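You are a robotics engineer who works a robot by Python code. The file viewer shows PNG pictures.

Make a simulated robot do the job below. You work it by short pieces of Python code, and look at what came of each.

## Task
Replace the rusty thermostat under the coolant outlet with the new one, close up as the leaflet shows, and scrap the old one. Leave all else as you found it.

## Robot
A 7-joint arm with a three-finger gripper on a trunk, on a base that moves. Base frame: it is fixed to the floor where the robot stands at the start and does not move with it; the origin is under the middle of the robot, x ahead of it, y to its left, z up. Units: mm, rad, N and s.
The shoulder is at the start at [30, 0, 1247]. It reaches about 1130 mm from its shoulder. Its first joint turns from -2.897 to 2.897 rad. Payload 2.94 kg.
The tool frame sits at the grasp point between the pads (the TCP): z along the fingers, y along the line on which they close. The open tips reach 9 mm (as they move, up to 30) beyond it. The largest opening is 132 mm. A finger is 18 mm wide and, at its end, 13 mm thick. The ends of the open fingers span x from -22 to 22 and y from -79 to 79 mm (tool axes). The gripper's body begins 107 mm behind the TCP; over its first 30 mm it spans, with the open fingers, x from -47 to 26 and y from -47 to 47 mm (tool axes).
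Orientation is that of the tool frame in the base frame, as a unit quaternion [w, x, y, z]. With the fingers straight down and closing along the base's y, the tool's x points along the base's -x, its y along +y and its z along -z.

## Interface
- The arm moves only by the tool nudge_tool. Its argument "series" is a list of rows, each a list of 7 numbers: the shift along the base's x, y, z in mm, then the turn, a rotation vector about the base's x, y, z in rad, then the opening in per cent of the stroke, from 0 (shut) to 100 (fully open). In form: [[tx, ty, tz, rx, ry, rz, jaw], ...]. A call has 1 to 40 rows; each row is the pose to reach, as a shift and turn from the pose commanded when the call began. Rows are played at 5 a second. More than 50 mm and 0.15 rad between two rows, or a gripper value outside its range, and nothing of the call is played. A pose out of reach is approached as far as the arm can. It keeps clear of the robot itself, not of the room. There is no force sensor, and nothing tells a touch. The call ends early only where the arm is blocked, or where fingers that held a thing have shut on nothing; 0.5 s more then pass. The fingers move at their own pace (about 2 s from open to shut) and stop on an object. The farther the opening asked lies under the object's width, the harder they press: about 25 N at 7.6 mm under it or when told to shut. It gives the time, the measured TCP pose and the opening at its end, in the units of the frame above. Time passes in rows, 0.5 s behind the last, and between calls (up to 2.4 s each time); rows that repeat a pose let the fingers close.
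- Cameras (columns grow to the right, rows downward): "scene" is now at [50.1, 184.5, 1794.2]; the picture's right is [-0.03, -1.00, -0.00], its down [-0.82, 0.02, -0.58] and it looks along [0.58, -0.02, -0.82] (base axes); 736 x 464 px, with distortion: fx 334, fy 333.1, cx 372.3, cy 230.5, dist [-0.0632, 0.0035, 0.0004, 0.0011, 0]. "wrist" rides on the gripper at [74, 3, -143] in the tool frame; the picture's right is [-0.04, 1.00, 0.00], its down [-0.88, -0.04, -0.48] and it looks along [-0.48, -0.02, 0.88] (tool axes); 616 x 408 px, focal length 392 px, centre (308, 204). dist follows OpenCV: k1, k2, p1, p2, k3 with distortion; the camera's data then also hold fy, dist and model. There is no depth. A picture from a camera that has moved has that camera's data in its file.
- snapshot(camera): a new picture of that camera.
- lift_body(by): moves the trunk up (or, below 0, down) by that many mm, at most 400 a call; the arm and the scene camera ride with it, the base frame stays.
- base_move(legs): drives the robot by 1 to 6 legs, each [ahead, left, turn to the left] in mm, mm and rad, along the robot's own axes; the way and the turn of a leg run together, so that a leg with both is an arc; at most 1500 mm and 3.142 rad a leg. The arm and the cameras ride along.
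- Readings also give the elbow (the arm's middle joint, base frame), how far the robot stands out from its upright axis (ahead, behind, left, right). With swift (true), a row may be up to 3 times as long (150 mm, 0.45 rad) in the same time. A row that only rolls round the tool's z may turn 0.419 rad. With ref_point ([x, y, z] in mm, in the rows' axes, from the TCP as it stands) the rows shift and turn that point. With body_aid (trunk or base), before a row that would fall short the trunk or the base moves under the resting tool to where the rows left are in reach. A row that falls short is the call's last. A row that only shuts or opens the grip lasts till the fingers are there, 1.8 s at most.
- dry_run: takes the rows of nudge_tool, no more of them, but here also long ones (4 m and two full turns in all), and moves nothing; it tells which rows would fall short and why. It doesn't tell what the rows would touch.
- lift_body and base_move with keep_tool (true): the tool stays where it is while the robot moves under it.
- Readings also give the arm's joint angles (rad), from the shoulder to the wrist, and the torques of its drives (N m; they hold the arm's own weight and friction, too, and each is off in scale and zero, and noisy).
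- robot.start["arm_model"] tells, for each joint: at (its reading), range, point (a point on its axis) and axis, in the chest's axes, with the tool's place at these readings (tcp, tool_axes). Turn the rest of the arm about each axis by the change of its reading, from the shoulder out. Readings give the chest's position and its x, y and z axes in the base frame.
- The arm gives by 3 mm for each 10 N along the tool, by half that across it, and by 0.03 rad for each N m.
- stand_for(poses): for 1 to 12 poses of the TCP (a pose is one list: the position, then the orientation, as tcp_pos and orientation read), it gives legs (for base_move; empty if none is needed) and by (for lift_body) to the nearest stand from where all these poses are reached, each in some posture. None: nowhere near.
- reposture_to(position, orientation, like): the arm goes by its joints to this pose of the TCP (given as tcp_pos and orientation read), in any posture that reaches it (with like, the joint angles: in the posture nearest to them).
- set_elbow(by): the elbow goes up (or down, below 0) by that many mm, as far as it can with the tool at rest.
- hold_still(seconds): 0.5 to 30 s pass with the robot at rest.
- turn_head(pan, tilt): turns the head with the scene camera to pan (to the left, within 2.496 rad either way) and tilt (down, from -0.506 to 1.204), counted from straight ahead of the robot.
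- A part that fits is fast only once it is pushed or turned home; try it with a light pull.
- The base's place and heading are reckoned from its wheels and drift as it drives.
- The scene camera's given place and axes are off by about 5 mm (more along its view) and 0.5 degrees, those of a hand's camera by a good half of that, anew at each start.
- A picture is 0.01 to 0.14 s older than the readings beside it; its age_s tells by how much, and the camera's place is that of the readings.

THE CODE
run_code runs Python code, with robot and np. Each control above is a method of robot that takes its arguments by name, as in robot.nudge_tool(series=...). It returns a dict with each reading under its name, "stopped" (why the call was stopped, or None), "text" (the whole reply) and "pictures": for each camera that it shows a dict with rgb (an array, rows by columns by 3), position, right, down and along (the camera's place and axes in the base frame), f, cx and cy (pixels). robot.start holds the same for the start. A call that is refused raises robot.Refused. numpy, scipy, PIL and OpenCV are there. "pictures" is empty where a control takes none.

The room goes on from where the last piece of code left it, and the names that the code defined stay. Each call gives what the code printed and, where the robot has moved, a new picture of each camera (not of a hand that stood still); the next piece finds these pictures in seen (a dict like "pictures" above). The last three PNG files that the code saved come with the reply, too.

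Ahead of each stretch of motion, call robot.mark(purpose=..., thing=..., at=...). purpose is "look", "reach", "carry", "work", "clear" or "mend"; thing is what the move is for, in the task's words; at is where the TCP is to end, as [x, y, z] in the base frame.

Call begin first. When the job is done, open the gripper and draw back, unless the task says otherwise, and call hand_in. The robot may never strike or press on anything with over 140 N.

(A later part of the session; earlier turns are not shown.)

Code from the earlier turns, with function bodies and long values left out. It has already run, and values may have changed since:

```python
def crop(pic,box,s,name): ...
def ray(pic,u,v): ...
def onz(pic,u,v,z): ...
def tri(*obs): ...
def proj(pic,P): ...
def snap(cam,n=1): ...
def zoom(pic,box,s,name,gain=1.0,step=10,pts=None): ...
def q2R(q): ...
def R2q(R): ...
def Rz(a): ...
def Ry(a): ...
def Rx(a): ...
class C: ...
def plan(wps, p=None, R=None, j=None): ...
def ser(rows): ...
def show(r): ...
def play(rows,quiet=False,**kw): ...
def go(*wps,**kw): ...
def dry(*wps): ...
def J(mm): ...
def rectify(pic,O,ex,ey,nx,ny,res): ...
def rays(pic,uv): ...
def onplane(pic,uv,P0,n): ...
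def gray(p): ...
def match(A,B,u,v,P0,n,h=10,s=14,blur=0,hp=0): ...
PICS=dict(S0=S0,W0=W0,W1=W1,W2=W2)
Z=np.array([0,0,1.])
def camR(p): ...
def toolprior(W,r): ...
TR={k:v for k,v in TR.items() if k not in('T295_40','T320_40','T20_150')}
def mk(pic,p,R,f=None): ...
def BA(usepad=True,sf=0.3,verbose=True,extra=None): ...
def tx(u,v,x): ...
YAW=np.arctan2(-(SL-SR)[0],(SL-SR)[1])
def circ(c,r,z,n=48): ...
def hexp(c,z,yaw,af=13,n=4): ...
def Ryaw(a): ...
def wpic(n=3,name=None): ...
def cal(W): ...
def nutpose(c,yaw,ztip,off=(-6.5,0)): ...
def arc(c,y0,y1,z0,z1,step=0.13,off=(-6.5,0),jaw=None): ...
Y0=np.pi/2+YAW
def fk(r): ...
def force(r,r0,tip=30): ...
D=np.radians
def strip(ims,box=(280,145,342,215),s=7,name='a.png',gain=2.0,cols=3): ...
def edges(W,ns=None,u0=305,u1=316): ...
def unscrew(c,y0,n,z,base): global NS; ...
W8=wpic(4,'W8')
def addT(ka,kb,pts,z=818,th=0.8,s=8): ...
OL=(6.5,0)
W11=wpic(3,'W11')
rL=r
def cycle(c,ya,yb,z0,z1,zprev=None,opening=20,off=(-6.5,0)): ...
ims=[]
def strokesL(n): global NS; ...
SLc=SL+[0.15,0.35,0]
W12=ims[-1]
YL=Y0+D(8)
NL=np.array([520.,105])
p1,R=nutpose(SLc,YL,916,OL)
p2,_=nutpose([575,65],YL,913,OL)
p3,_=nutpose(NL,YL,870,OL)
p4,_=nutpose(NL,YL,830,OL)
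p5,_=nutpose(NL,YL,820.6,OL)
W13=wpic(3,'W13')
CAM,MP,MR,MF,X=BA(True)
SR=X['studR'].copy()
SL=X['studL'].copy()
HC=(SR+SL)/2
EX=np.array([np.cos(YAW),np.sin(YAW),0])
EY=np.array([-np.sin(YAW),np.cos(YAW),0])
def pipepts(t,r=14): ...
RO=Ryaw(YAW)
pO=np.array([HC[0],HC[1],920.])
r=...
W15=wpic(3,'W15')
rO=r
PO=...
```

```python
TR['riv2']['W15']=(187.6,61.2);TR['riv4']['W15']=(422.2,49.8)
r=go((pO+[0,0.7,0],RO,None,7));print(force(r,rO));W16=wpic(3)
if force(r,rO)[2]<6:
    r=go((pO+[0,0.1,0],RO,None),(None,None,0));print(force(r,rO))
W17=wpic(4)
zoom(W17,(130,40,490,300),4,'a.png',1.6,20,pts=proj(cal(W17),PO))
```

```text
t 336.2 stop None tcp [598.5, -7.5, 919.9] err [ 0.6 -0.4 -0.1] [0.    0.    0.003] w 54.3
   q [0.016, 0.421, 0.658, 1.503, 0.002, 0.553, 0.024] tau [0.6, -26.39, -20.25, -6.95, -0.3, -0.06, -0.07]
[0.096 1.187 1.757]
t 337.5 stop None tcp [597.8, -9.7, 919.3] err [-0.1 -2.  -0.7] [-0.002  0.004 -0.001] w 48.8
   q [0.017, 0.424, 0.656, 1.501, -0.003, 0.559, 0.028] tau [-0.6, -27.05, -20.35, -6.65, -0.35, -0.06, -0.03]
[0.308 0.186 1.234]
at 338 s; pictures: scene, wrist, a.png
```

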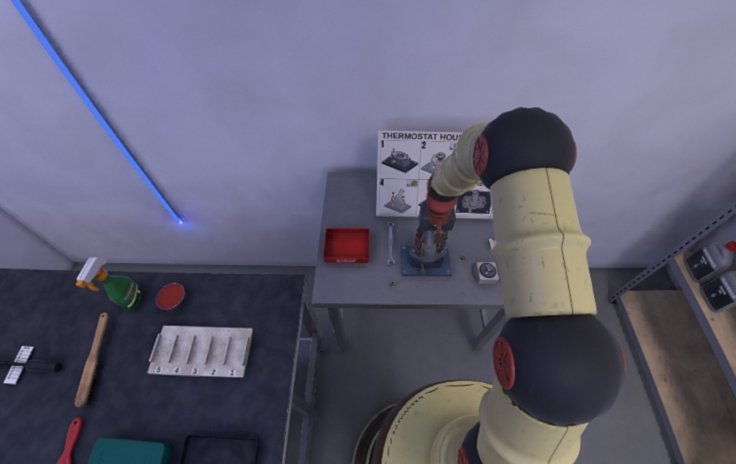

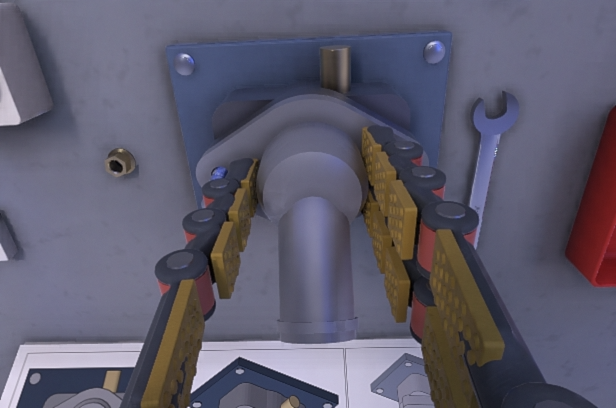

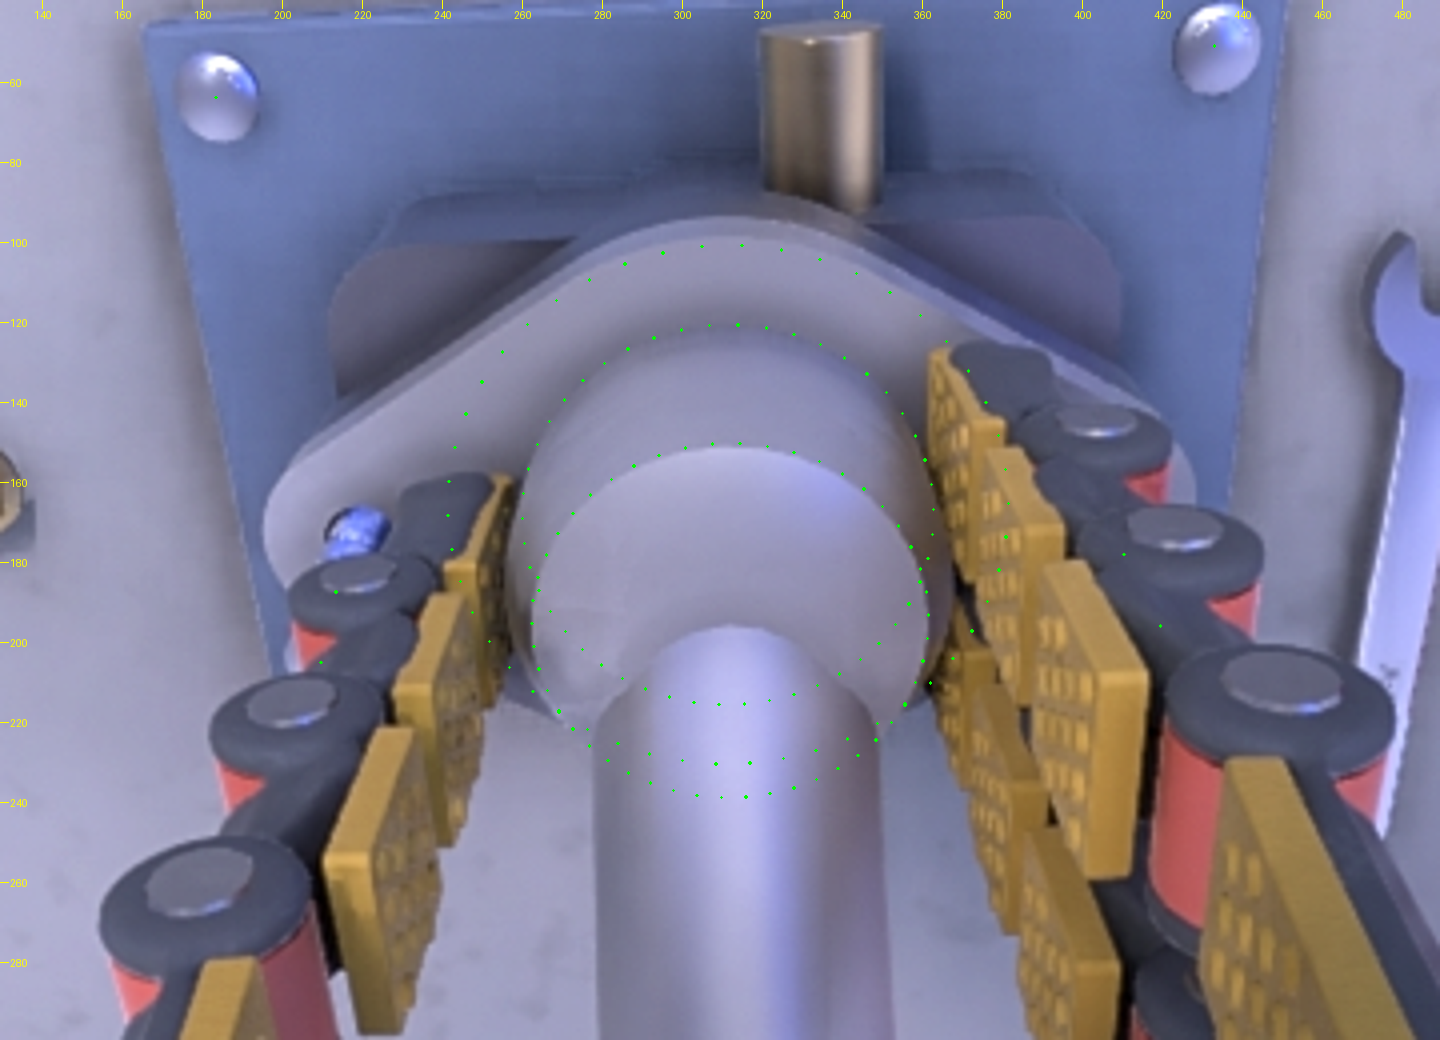

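```python
OUTpose=(C.p.copy(),C.R)
CR=(X['cr1']+X['cr3'])/2;print(CR)
robot.mark(purpose='carry',thing='coolant outlet',at=[CR[0]-4,CR[1],871])
r=go((pO+[0,0.1,6],RO,None,3),(pO+[0,0.1,24],RO,None,6),(pO+[0,0.1,36],RO,None,12));print(force(r,rO));rOh=r
W18=wpic(4)
zoom(W18,(130,40,490,300),4,'a.png',1.6,20,pts=proj(cal(W17),PO))
```

```text
[ 651.921 -275.484  828.503]
t 339.2 stop None tcp [596.1, -7.8, 955.1] err [-1.8 -0.1 -0.9] [-0.002  0.004 -0.001] w 48.8
   q [0.014, 0.365, 0.634, 1.527, -0.005, 0.614, 0.031] tau [0.08, -28.07, -22.75, -8.55, -0.05, -0.03, -0.14]
[-0.11  -0.087 -2.687]
at 339 s; pictures: scene, wrist, a.png
```

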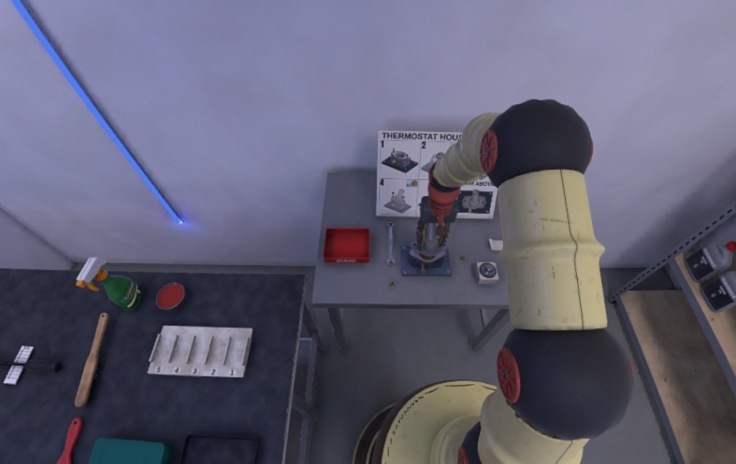

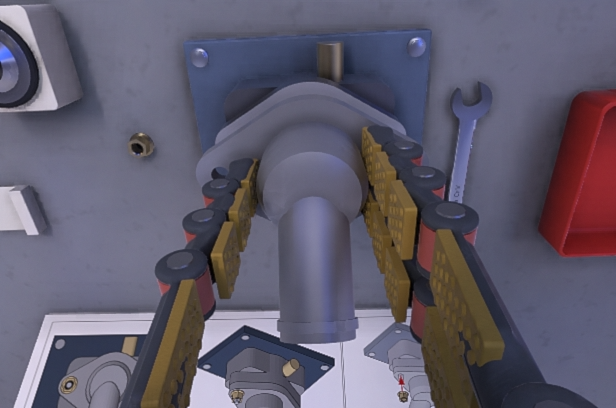

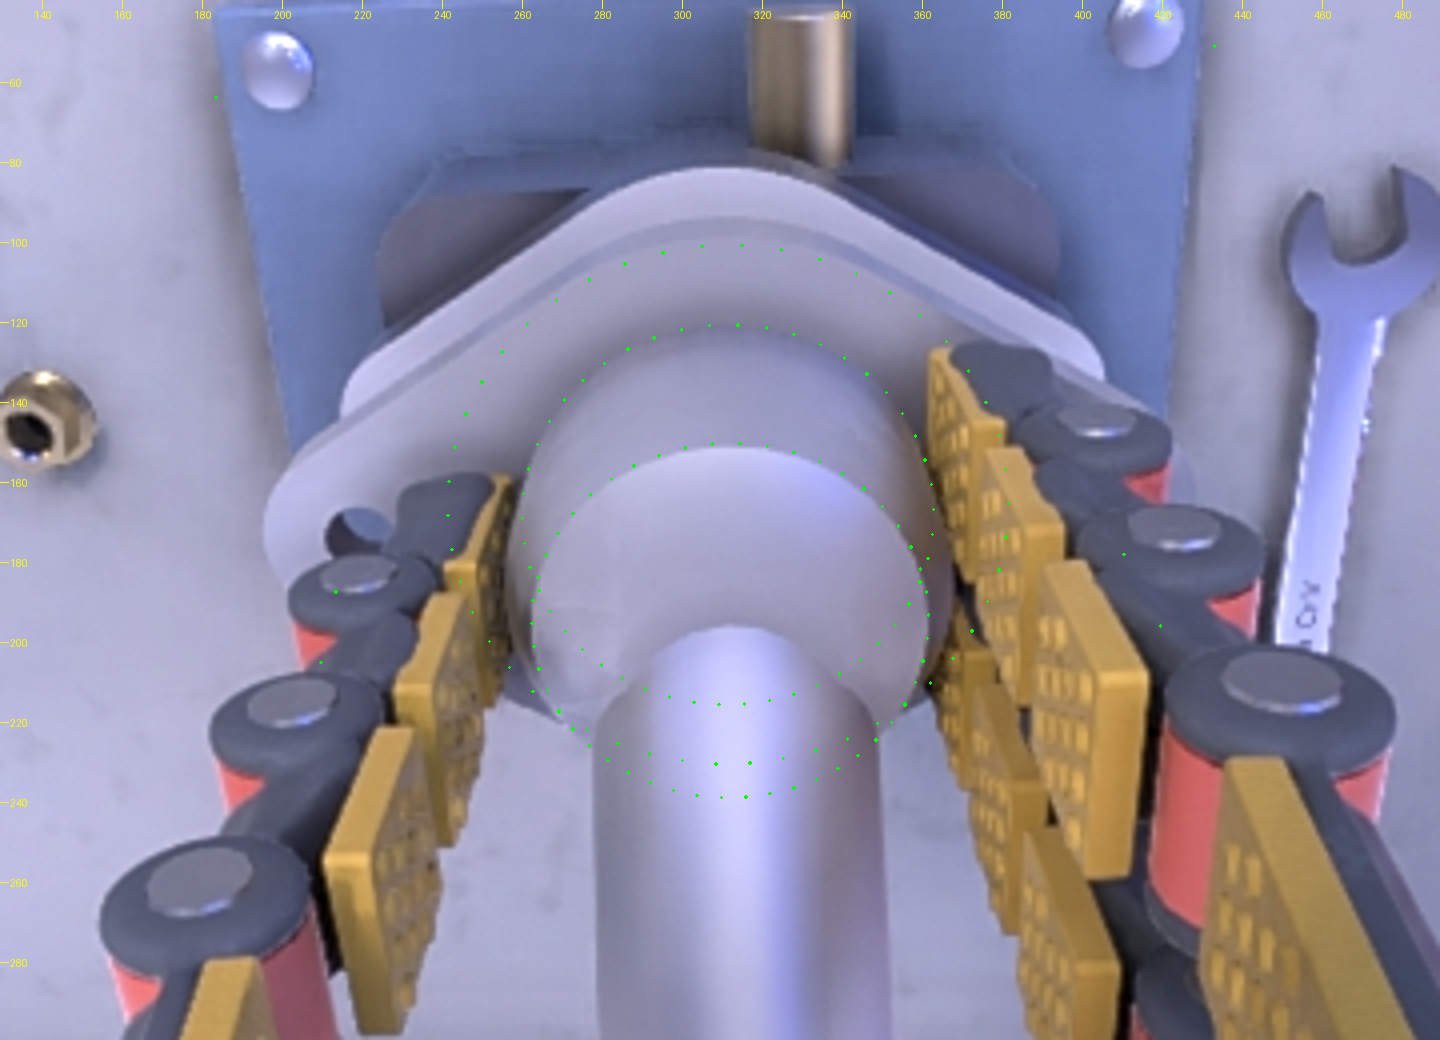

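```python
pC=np.array([CR[0]-4,CR[1],871.5])
r=go(([605,-50,960],RO,None,30),([638,-215,945],RO,None,42),(pC+[0,3,42],RO,None,35),(pC+[0,0,14],RO,None,15));rC=r
W19=wpic(3);S3=snap('scene',4)
zoom(W19,(130,40,490,300),4,'a.png',1.6,20,pts=proj(cal(W19),np.array([X['cr1'],X['cr2'],X['cr3'],X['cr1']+X['cr3']-X['cr2']])))
zoom(S3,(380,205,540,295),8,'c.png',1.6)
```

```text
t 342.5 stop None tcp [647.0, -273.1, 882.9] err [-0.9  2.4 -2.6] [ 0.     0.004 -0.001] w 48.8
   q [0.417, 0.714, 0.541, 1.19, -0.003, 0.695, -0.374] tau [-0.39, -34.77, -23.83, -8.95, -0.02, 0.07, -0.13]
at 342 s; pictures: scene, wrist, a.png, c.png
```

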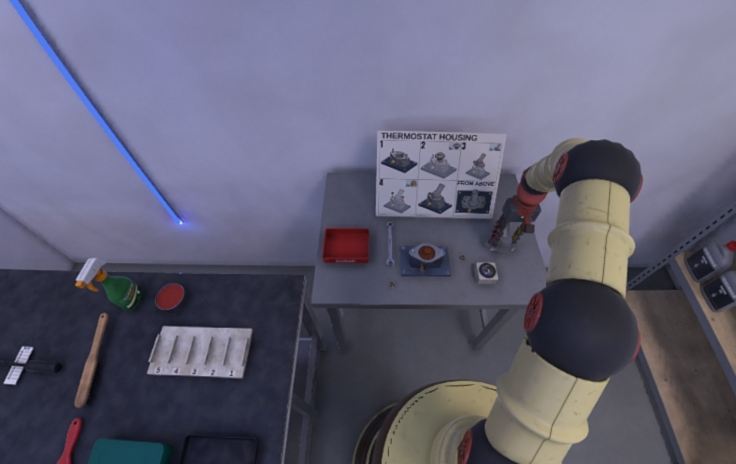

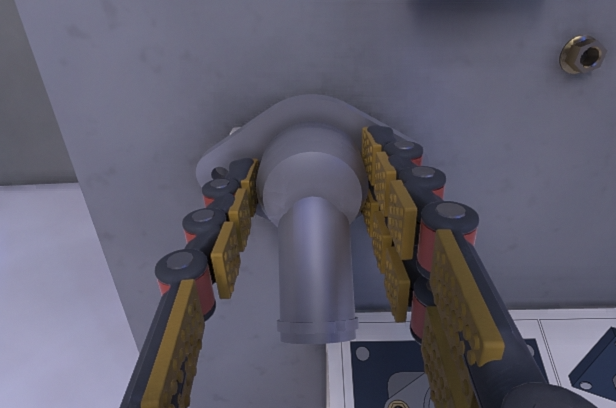

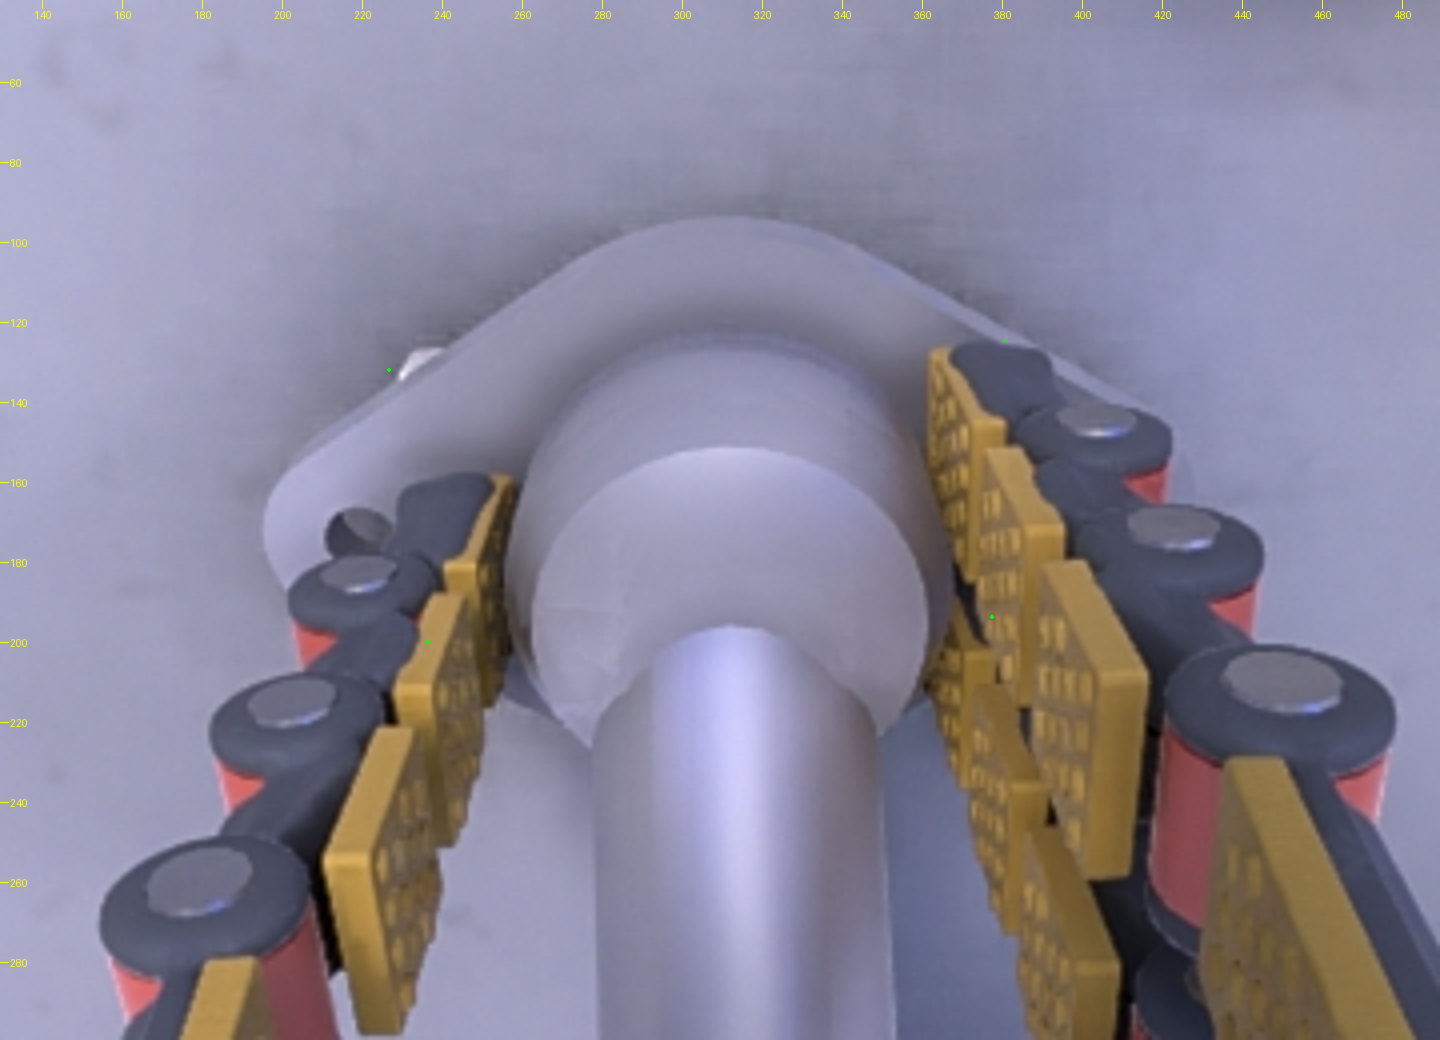

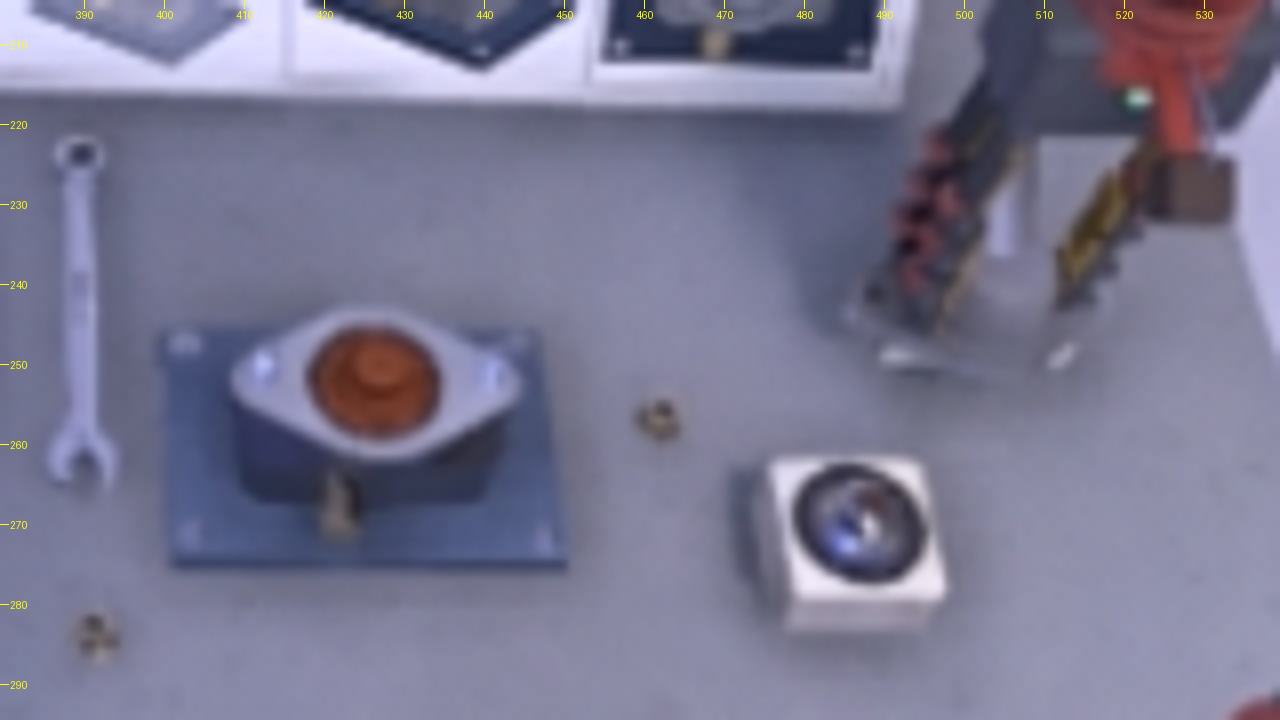

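```python
r=go((pC+[0,0,-0.5],RO,None,4));print(force(r,rC))
W20=wpic(3)
strip([W19,W20],box=(180,80,440,360),s=3,gain=1.6)
```

```text
t 343.5 stop None tcp [647.6, -274.4, 873.4] err [-0.3  1.1  2.4] [ 0.     0.004 -0.001] w 48.8
   q [0.419, 0.733, 0.541, 1.176, -0.002, 0.688, -0.377] tau [-1.41, -30.82, -21.02, -7.66, -0.06, -0.5, 0.02]
[-1.93   0.099  7.336]
at 344 s; pictures: scene, wrist, a.png
```

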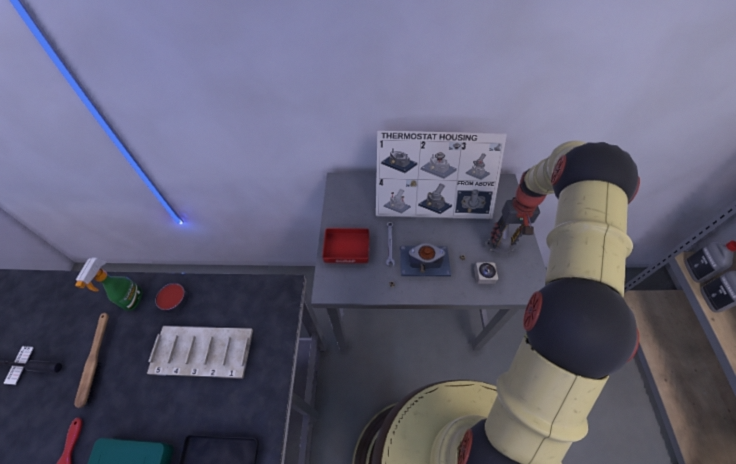

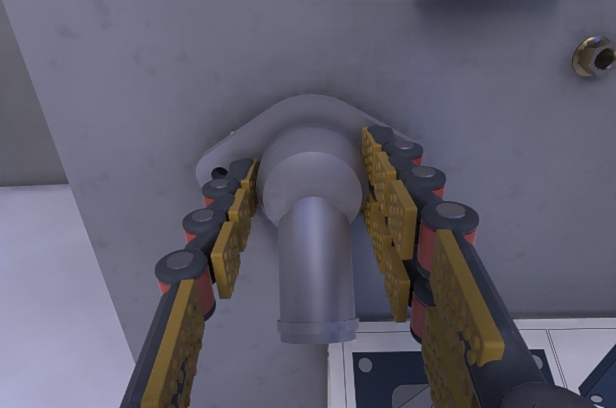

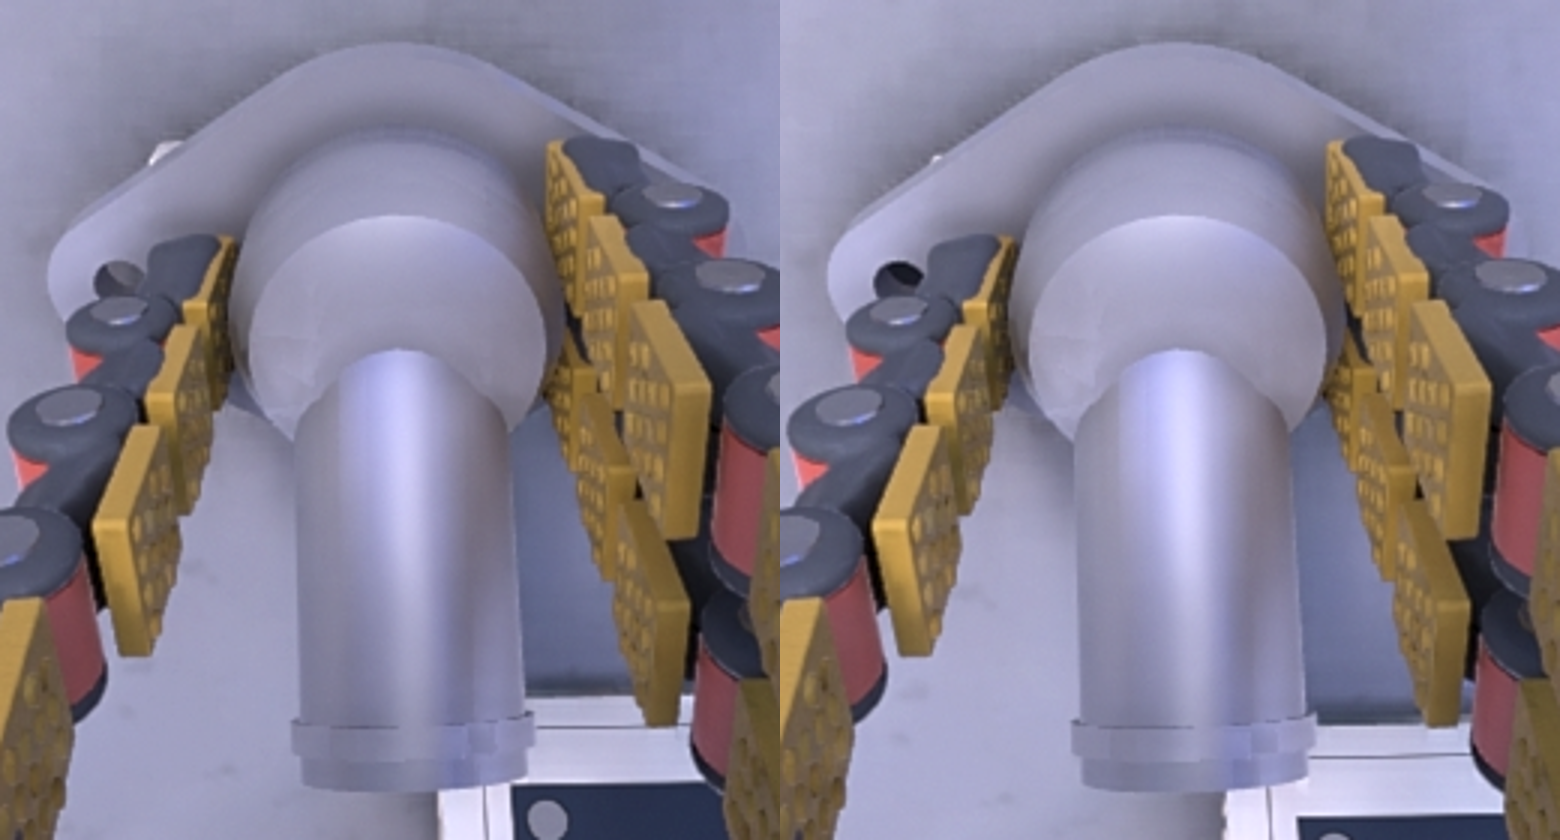

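```python
OCpose=(C.p+[0,0,1.2],C.R)
robot.mark(purpose='clear',thing='coolant outlet',at=list(pC+[0,0,70]))
r=go((OCpose[0],None,None),(None,None,J(60)));W21=wpic(2)
pT=np.array([HC[0],HC[1],915.])
robot.mark(purpose='reach',thing='rusty thermostat',at=list(pT))
r=go((pC+[0,0,35],RO,None,18),(pC+[-12,0,75],RO,None,30),([620,-200,962],RO,J(50),42),([600,-40,958],RO,J(36),42),(pT+[0,-3,32],RO,None,30),(pT+[0,0,22],RO,None,12));rT=r
W22=wpic(3,'W22')
NT=X['newtop'].copy()
def therm(c,zt): return np.concatenate([circ(c,9,zt,24),circ(c,11,zt-3,24),circ(c,11,zt-15,24),circ(c,18,zt-19,32),circ(c,27,zt-19.5,48),[[c[0],c[1],zt]]])
zoom(W22,(200,80,420,240),6,'a.png',1.6,20,pts=proj(cal(W22),np.r_[therm(HC,897),[SR,SL]]))
zoom(W8,(420,120,610,300),6,'b.png',1.2,20,pts=proj(CAM['W8'],therm(NT,873)))
strip([W20,W21],box=(180,80,440,360),s=3,gain=1.6,name='c.png')
```

```text
t 344.6 stop None tcp [647.9, -274.0, 871.7] err [-0.   1.5 -0.5] [0.    0.004 0.005] w 59.7
   q [0.419, 0.735, 0.541, 1.176, -0.002, 0.686, -0.377] tau [0.12, -34.23, -22.49, -7.92, -0.16, 0.01, -0.22]
t 348.3 stop None tcp [595.5, -4.7, 937.2] err [-2.4  3.1  0.2] [0.    0.    0.003] w 36.3
   q [0.012, 0.387, 0.651, 1.522, 0.0, 0.576, 0.028] tau [-0.19, -27.3, -21.18, -7.11, -0.09, -0.01, -0.12]
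at 348 s; pictures: scene, wrist, a.png, b.png, c.png
```

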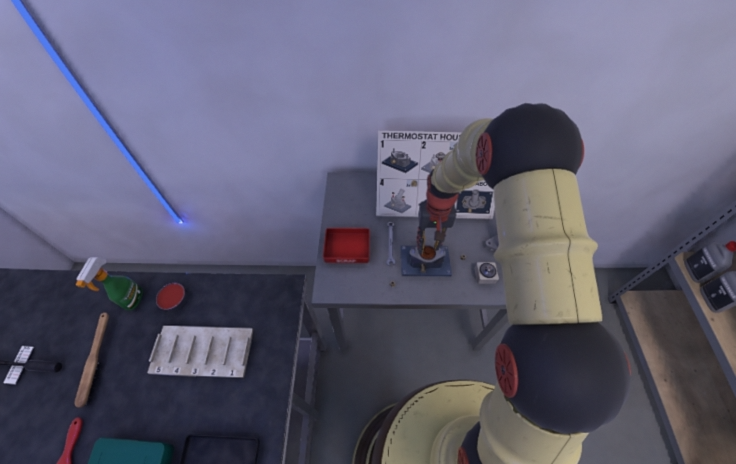

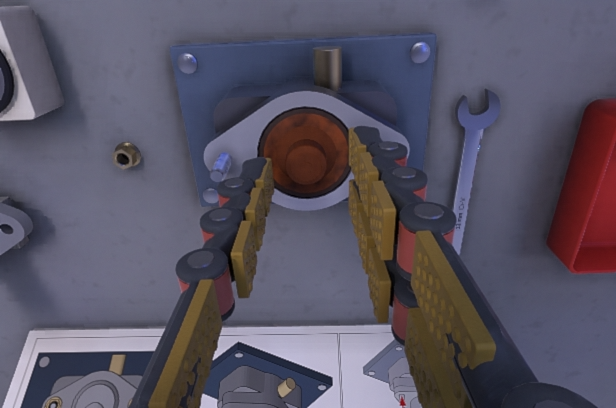

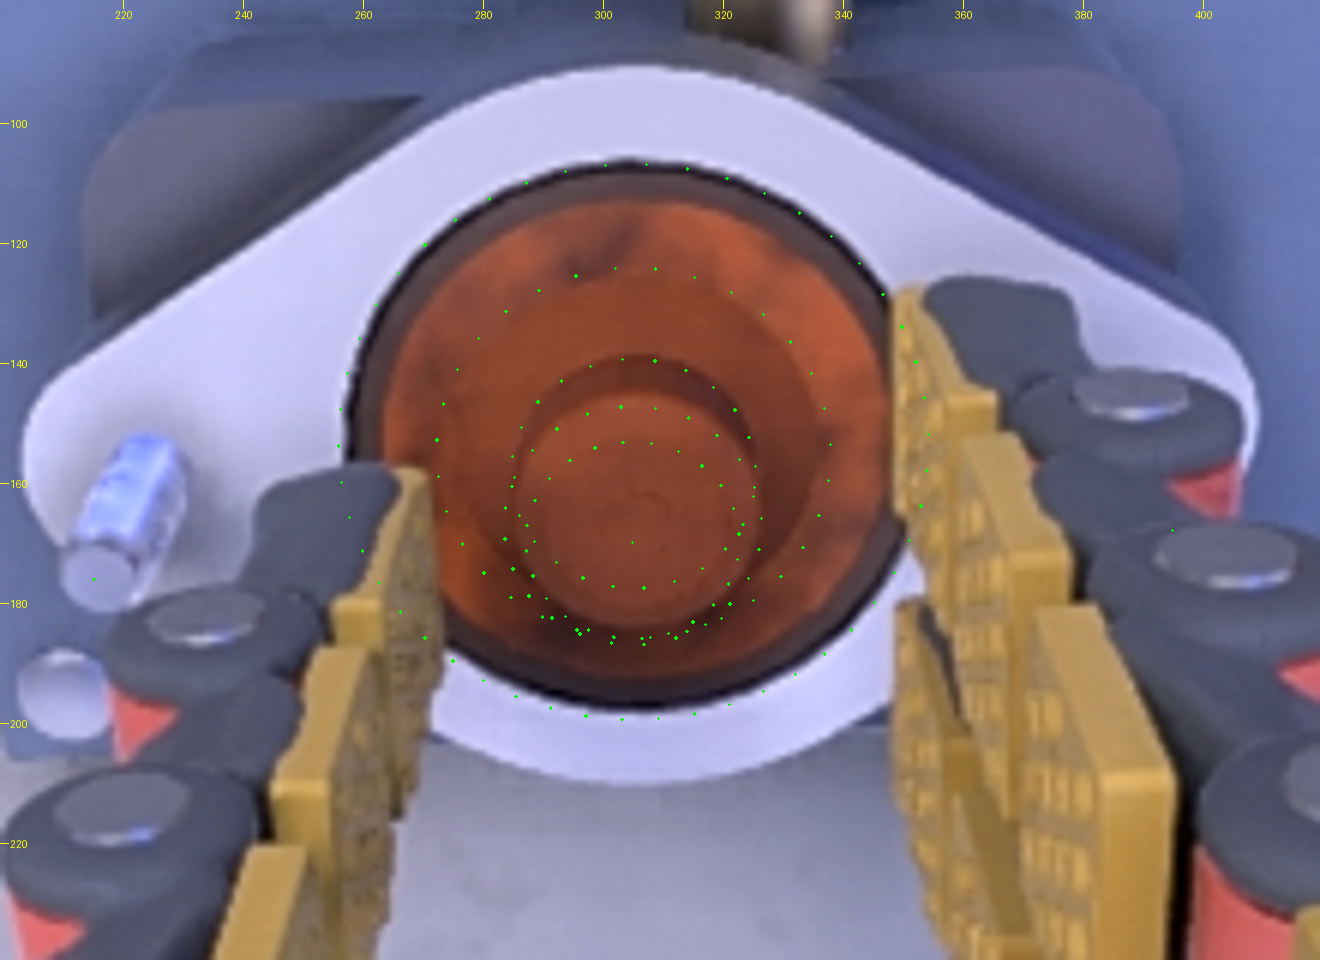

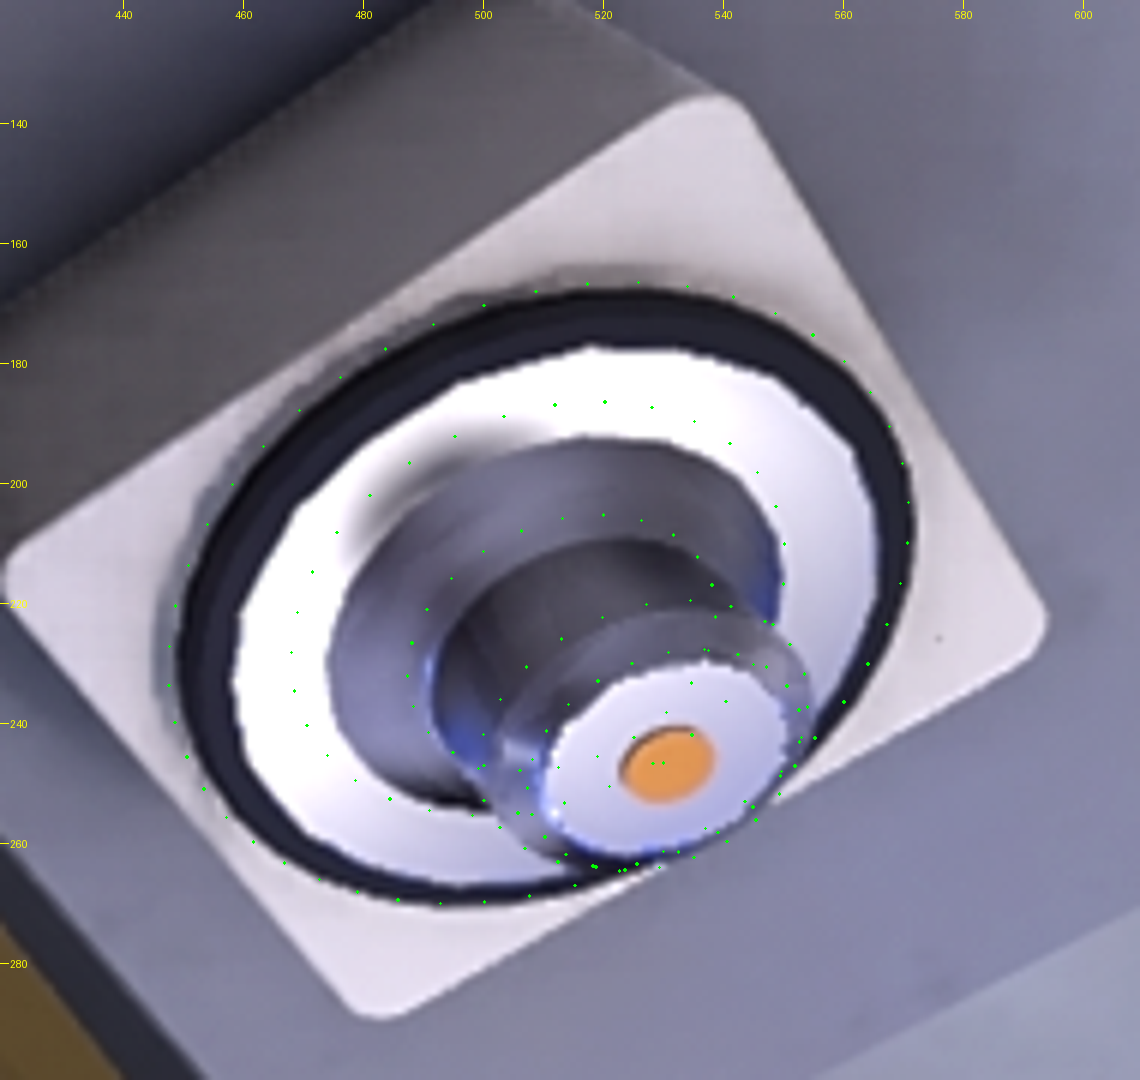

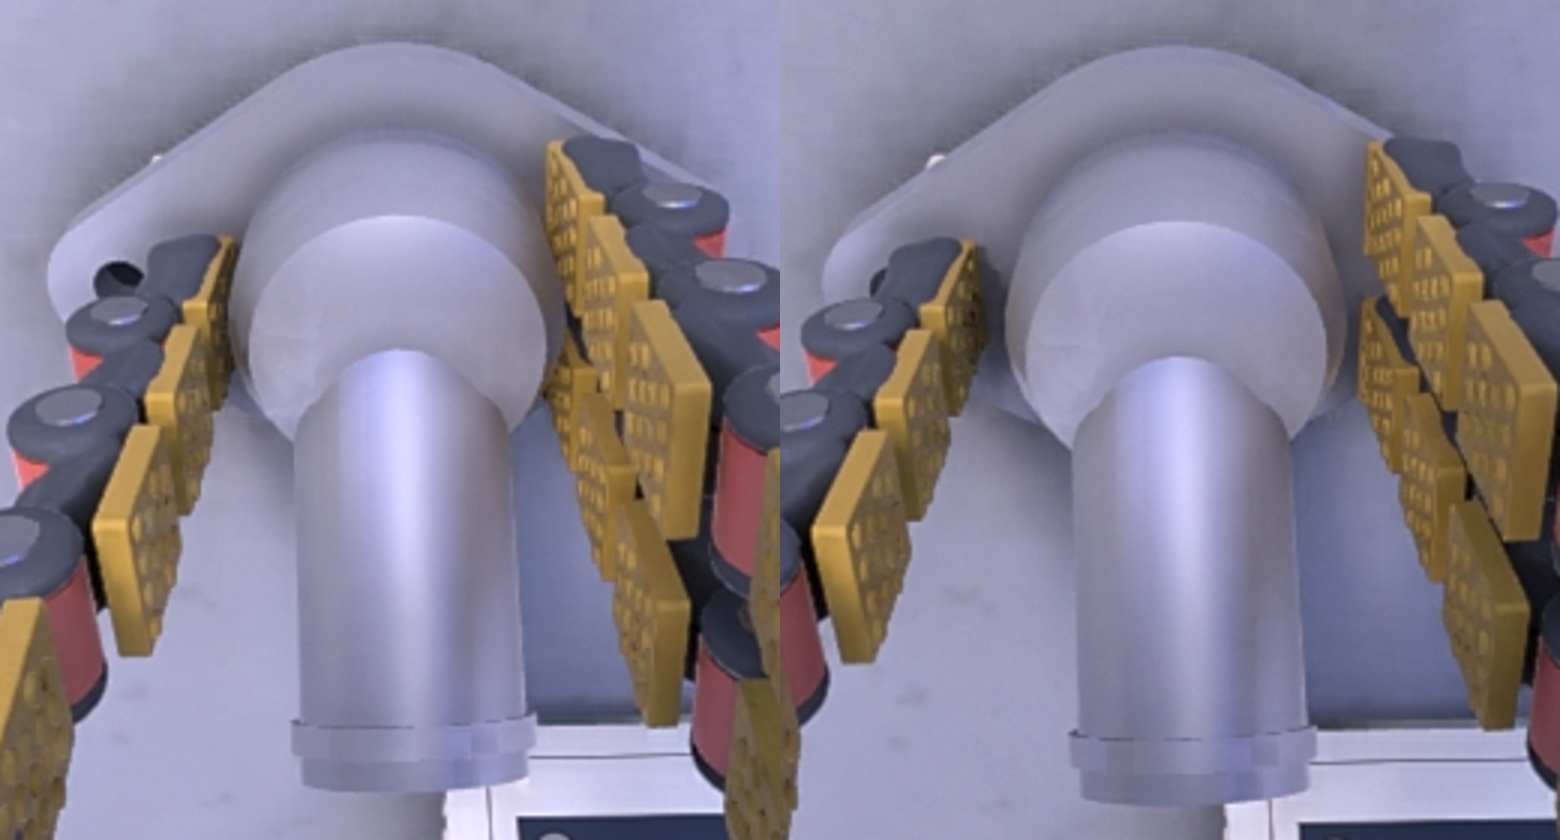

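```python
pT=np.array([HC[0],HC[1]-0.3,914.])
r=go((pT,RO,J(30),8));print(force(r,rT))
W23=wpic(3)
zoom(W23,(200,80,420,240),6,'a.png',1.6,20,pts=proj(cal(W23),np.r_[therm(HC,894.3)[[*range(24),-1]],circ(HC,27,877.5),[SR,SL]]))
print(W23['tR'].inv().apply([HC[0],HC[1],888]-W23['tp']))
```

```text
t 349.4 stop None tcp [596.8, -6.2, 912.8] err [-1.1  1.9 -1.2] [-0.004  0.002  0.003] w 29.4
   q [0.014, 0.429, 0.663, 1.499, -0.005, 0.548, 0.031] tau [-0.55, -27.5, -20.67, -6.94, -0.13, -0.12, -0.1]
[-0.223 -0.224  0.8  ]
[-1.485 -0.964 25.022]
at 349 s; pictures: scene, wrist, a.png
```

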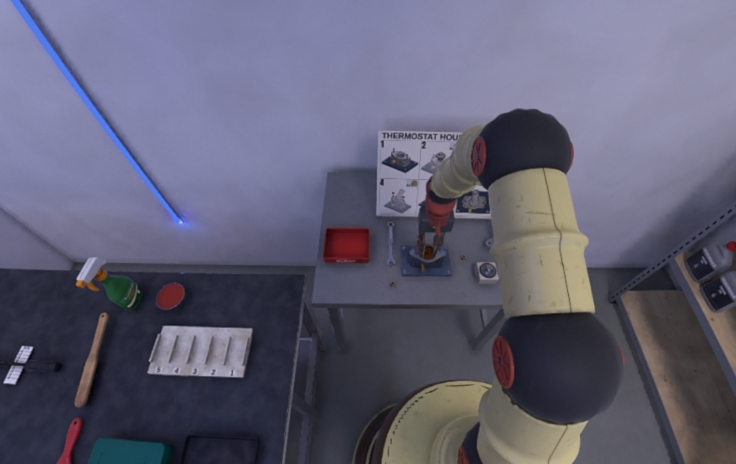

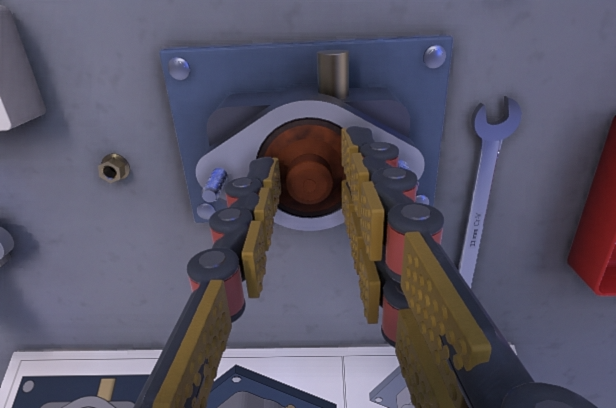

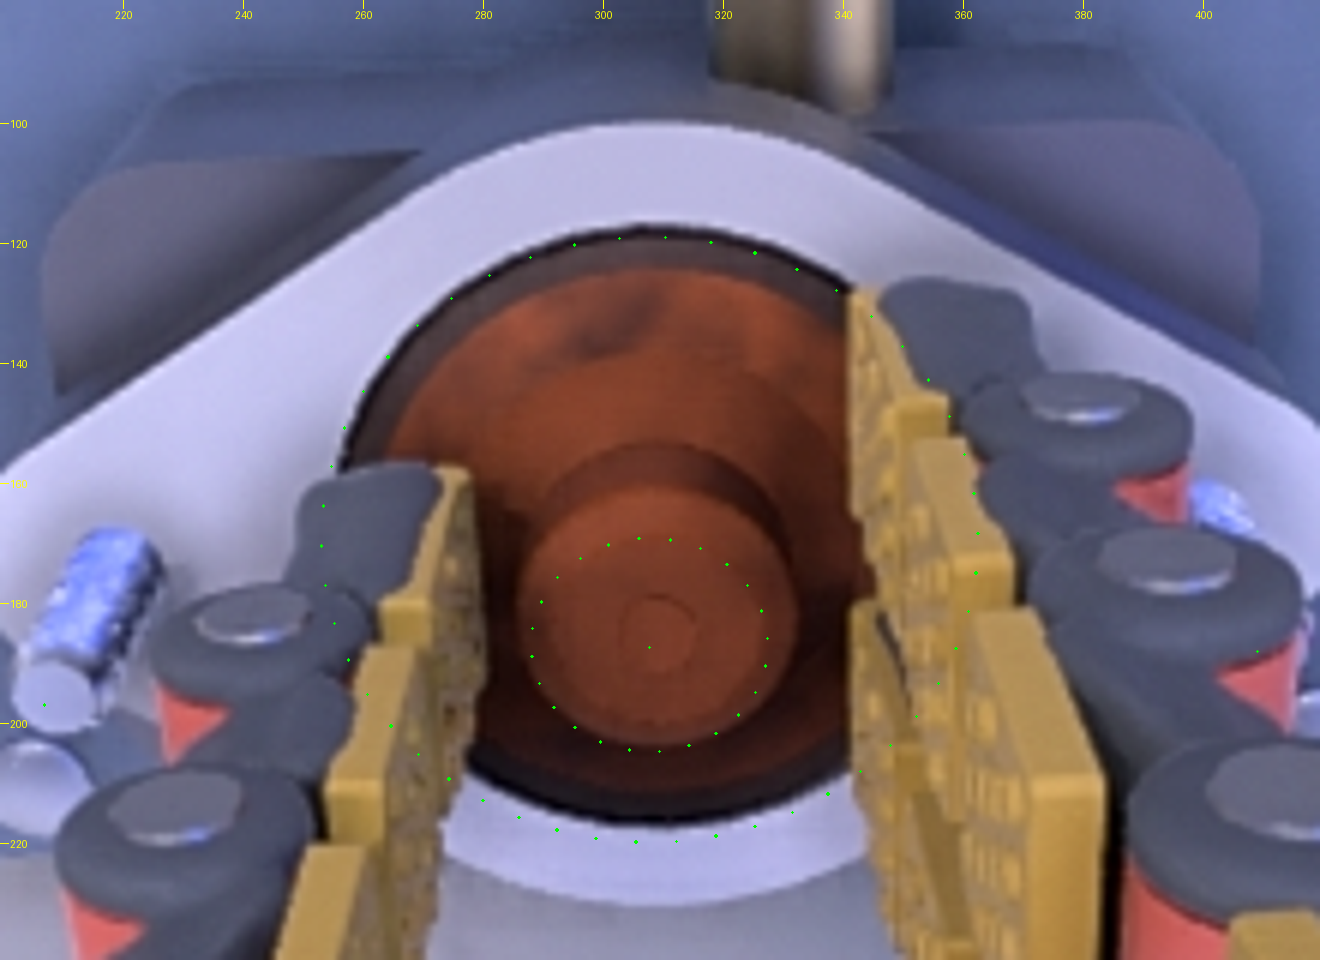

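```python
r=go((pT+[0.3,-0.6,0],RO,None),(None,None,0));print(force(r,rT));W24=wpic(3);THpose=(C.p.copy(),C.R)
print('bin corner',tri((CAM['W7'],93,344),(CAM['W12'],304,313),(CAM['W2'],329,345)))
for uv in ((325,228),(369,228),(368,257),(323,257)):print(onz(CAM['S0'],*uv,858))
BIN=np.mean([onz(CAM['S0'],*uv,858) for uv in ((325,228),(369,228),(368,257),(323,257))],0)
robot.mark(purpose='carry',thing='rusty thermostat',at=[BIN[0],BIN[1],892])
p0=C.p.copy()
r=go((p0+[0,0,8],None,None,3),(p0+[0,0,40],None,None,10));print(force(r,rT))
W25=wpic(3);S4=snap('scene',4)
strip([W24,W25],box=(200,70,420,240),s=3,gain=1.6,name='c.png')
zoom(S4,(390,215,470,285),12,'a.png',1.7)
```

```text
t 350.4 stop None tcp [596.6, -6.5, 913.2] err [-1.6  2.2 -0.8] [-0.006  0.004  0.003] w 21.3
   q [0.014, 0.429, 0.663, 1.499, -0.007, 0.55, 0.033] tau [-0.4, -27.77, -21.03, -7.06, -0.15, -0.06, -0.1]
[-0.051 -0.025 -0.029]
bin corner (array([596.938, 173.312, 855.937]), [1.3, 1.1, 0.4])
[713.564 320.333 858.   ]
[708.777 170.698 858.   ]
[594.993 176.609 858.   ]
[599.369 320.935 858.   ]
t 352.3 stop None tcp [598.4, -8.4, 952.6] err [ 0.2  0.3 -1.4] [-0.006  0.004  0.003] w 21.3
   q [0.016, 0.37, 0.635, 1.524, -0.007, 0.613, 0.03] tau [-0.34, -26.66, -21.88, -8.37, -0.18, 0.1, -0.08]
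[-0.245  0.139 -1.061]
at 352 s; pictures: scene, wrist, c.png, a.png
```

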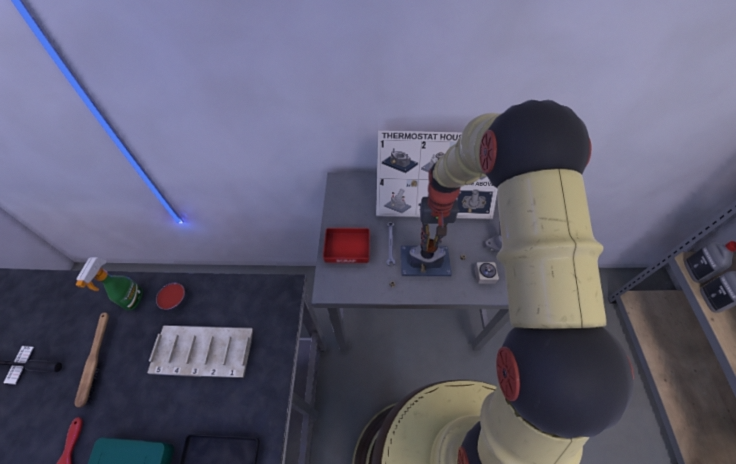

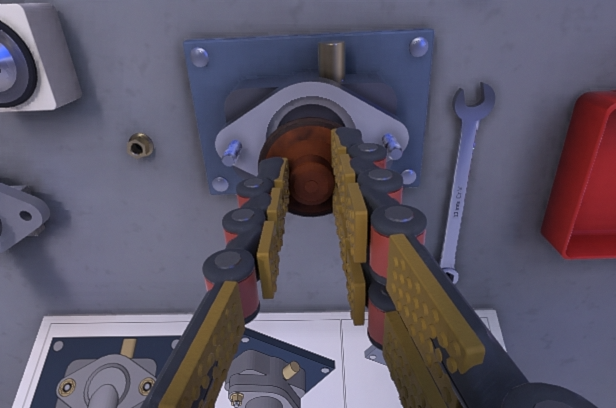

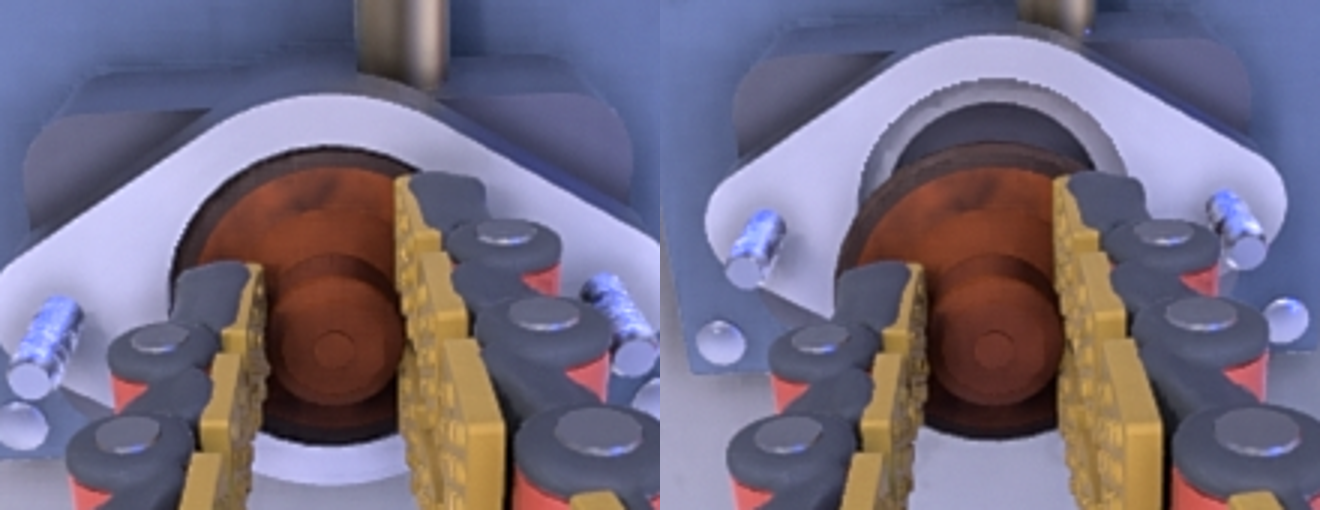

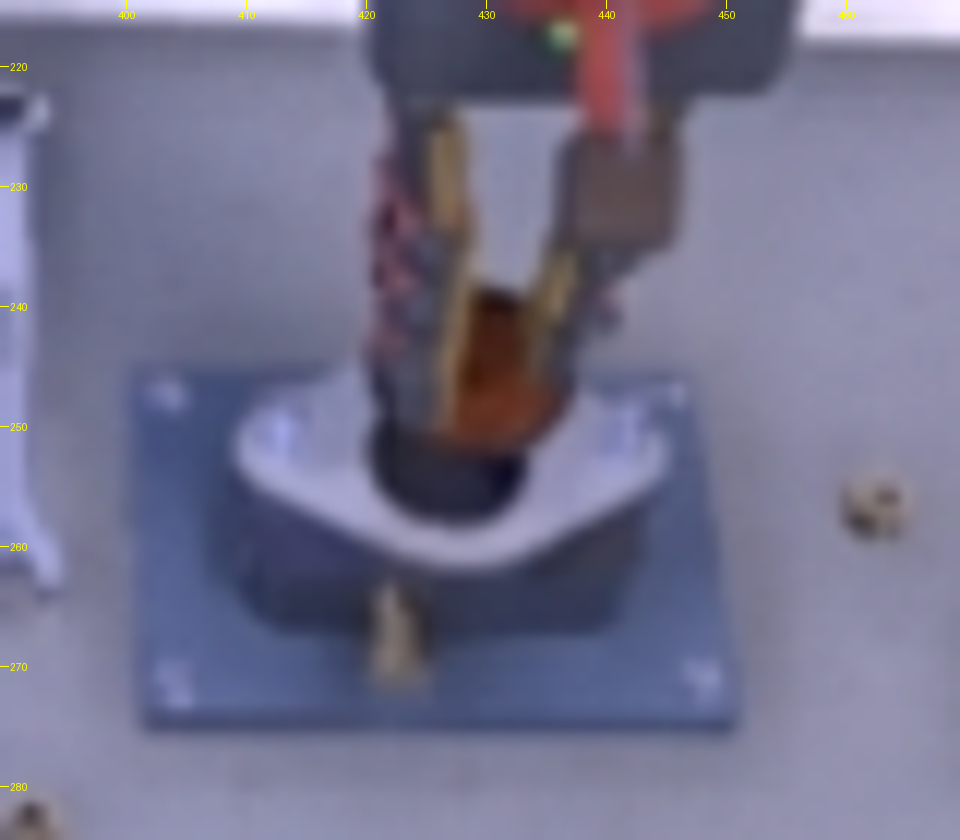

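```python
PICS['W25']=W25
B=np.array([BIN[0],BIN[1],0])
r=go((p0+[0,0,68],None,None,20),([608,35,988],None,None,30),([645,205,975],None,None,44),(B+[0,0,940],None,None,30),(B+[0,0,903],None,None,20));rB=r
r=go((B+[0,0,890],None,None,5));print(force(r,rB))
```

```text
t 355.2 stop None tcp [653.3, 247.4, 902.0] err [-0.9  0.3 -1. ] [-0.002  0.002  0.003] w 21.3
   q [-0.377, 0.668, 0.541, 1.22, 0.0, 0.707, 0.419] tau [-0.18, -34.37, -23.02, -8.67, -0.2, -0.1, -0.11]
t 356.1 stop None tcp [653.9, 247.4, 891.7] err [-0.3  0.3  1.7] [-0.002  0.002  0.003] w 21.3
   q [-0.377, 0.689, 0.545, 1.208, 0.0, 0.695, 0.419] tau [-0.43, -34.55, -23.15, -8.34, -0.1, -0.11, -0.16]
[ 0.274 -0.372 -0.09 ]
at 356 s; pictures: scene, wrist
```

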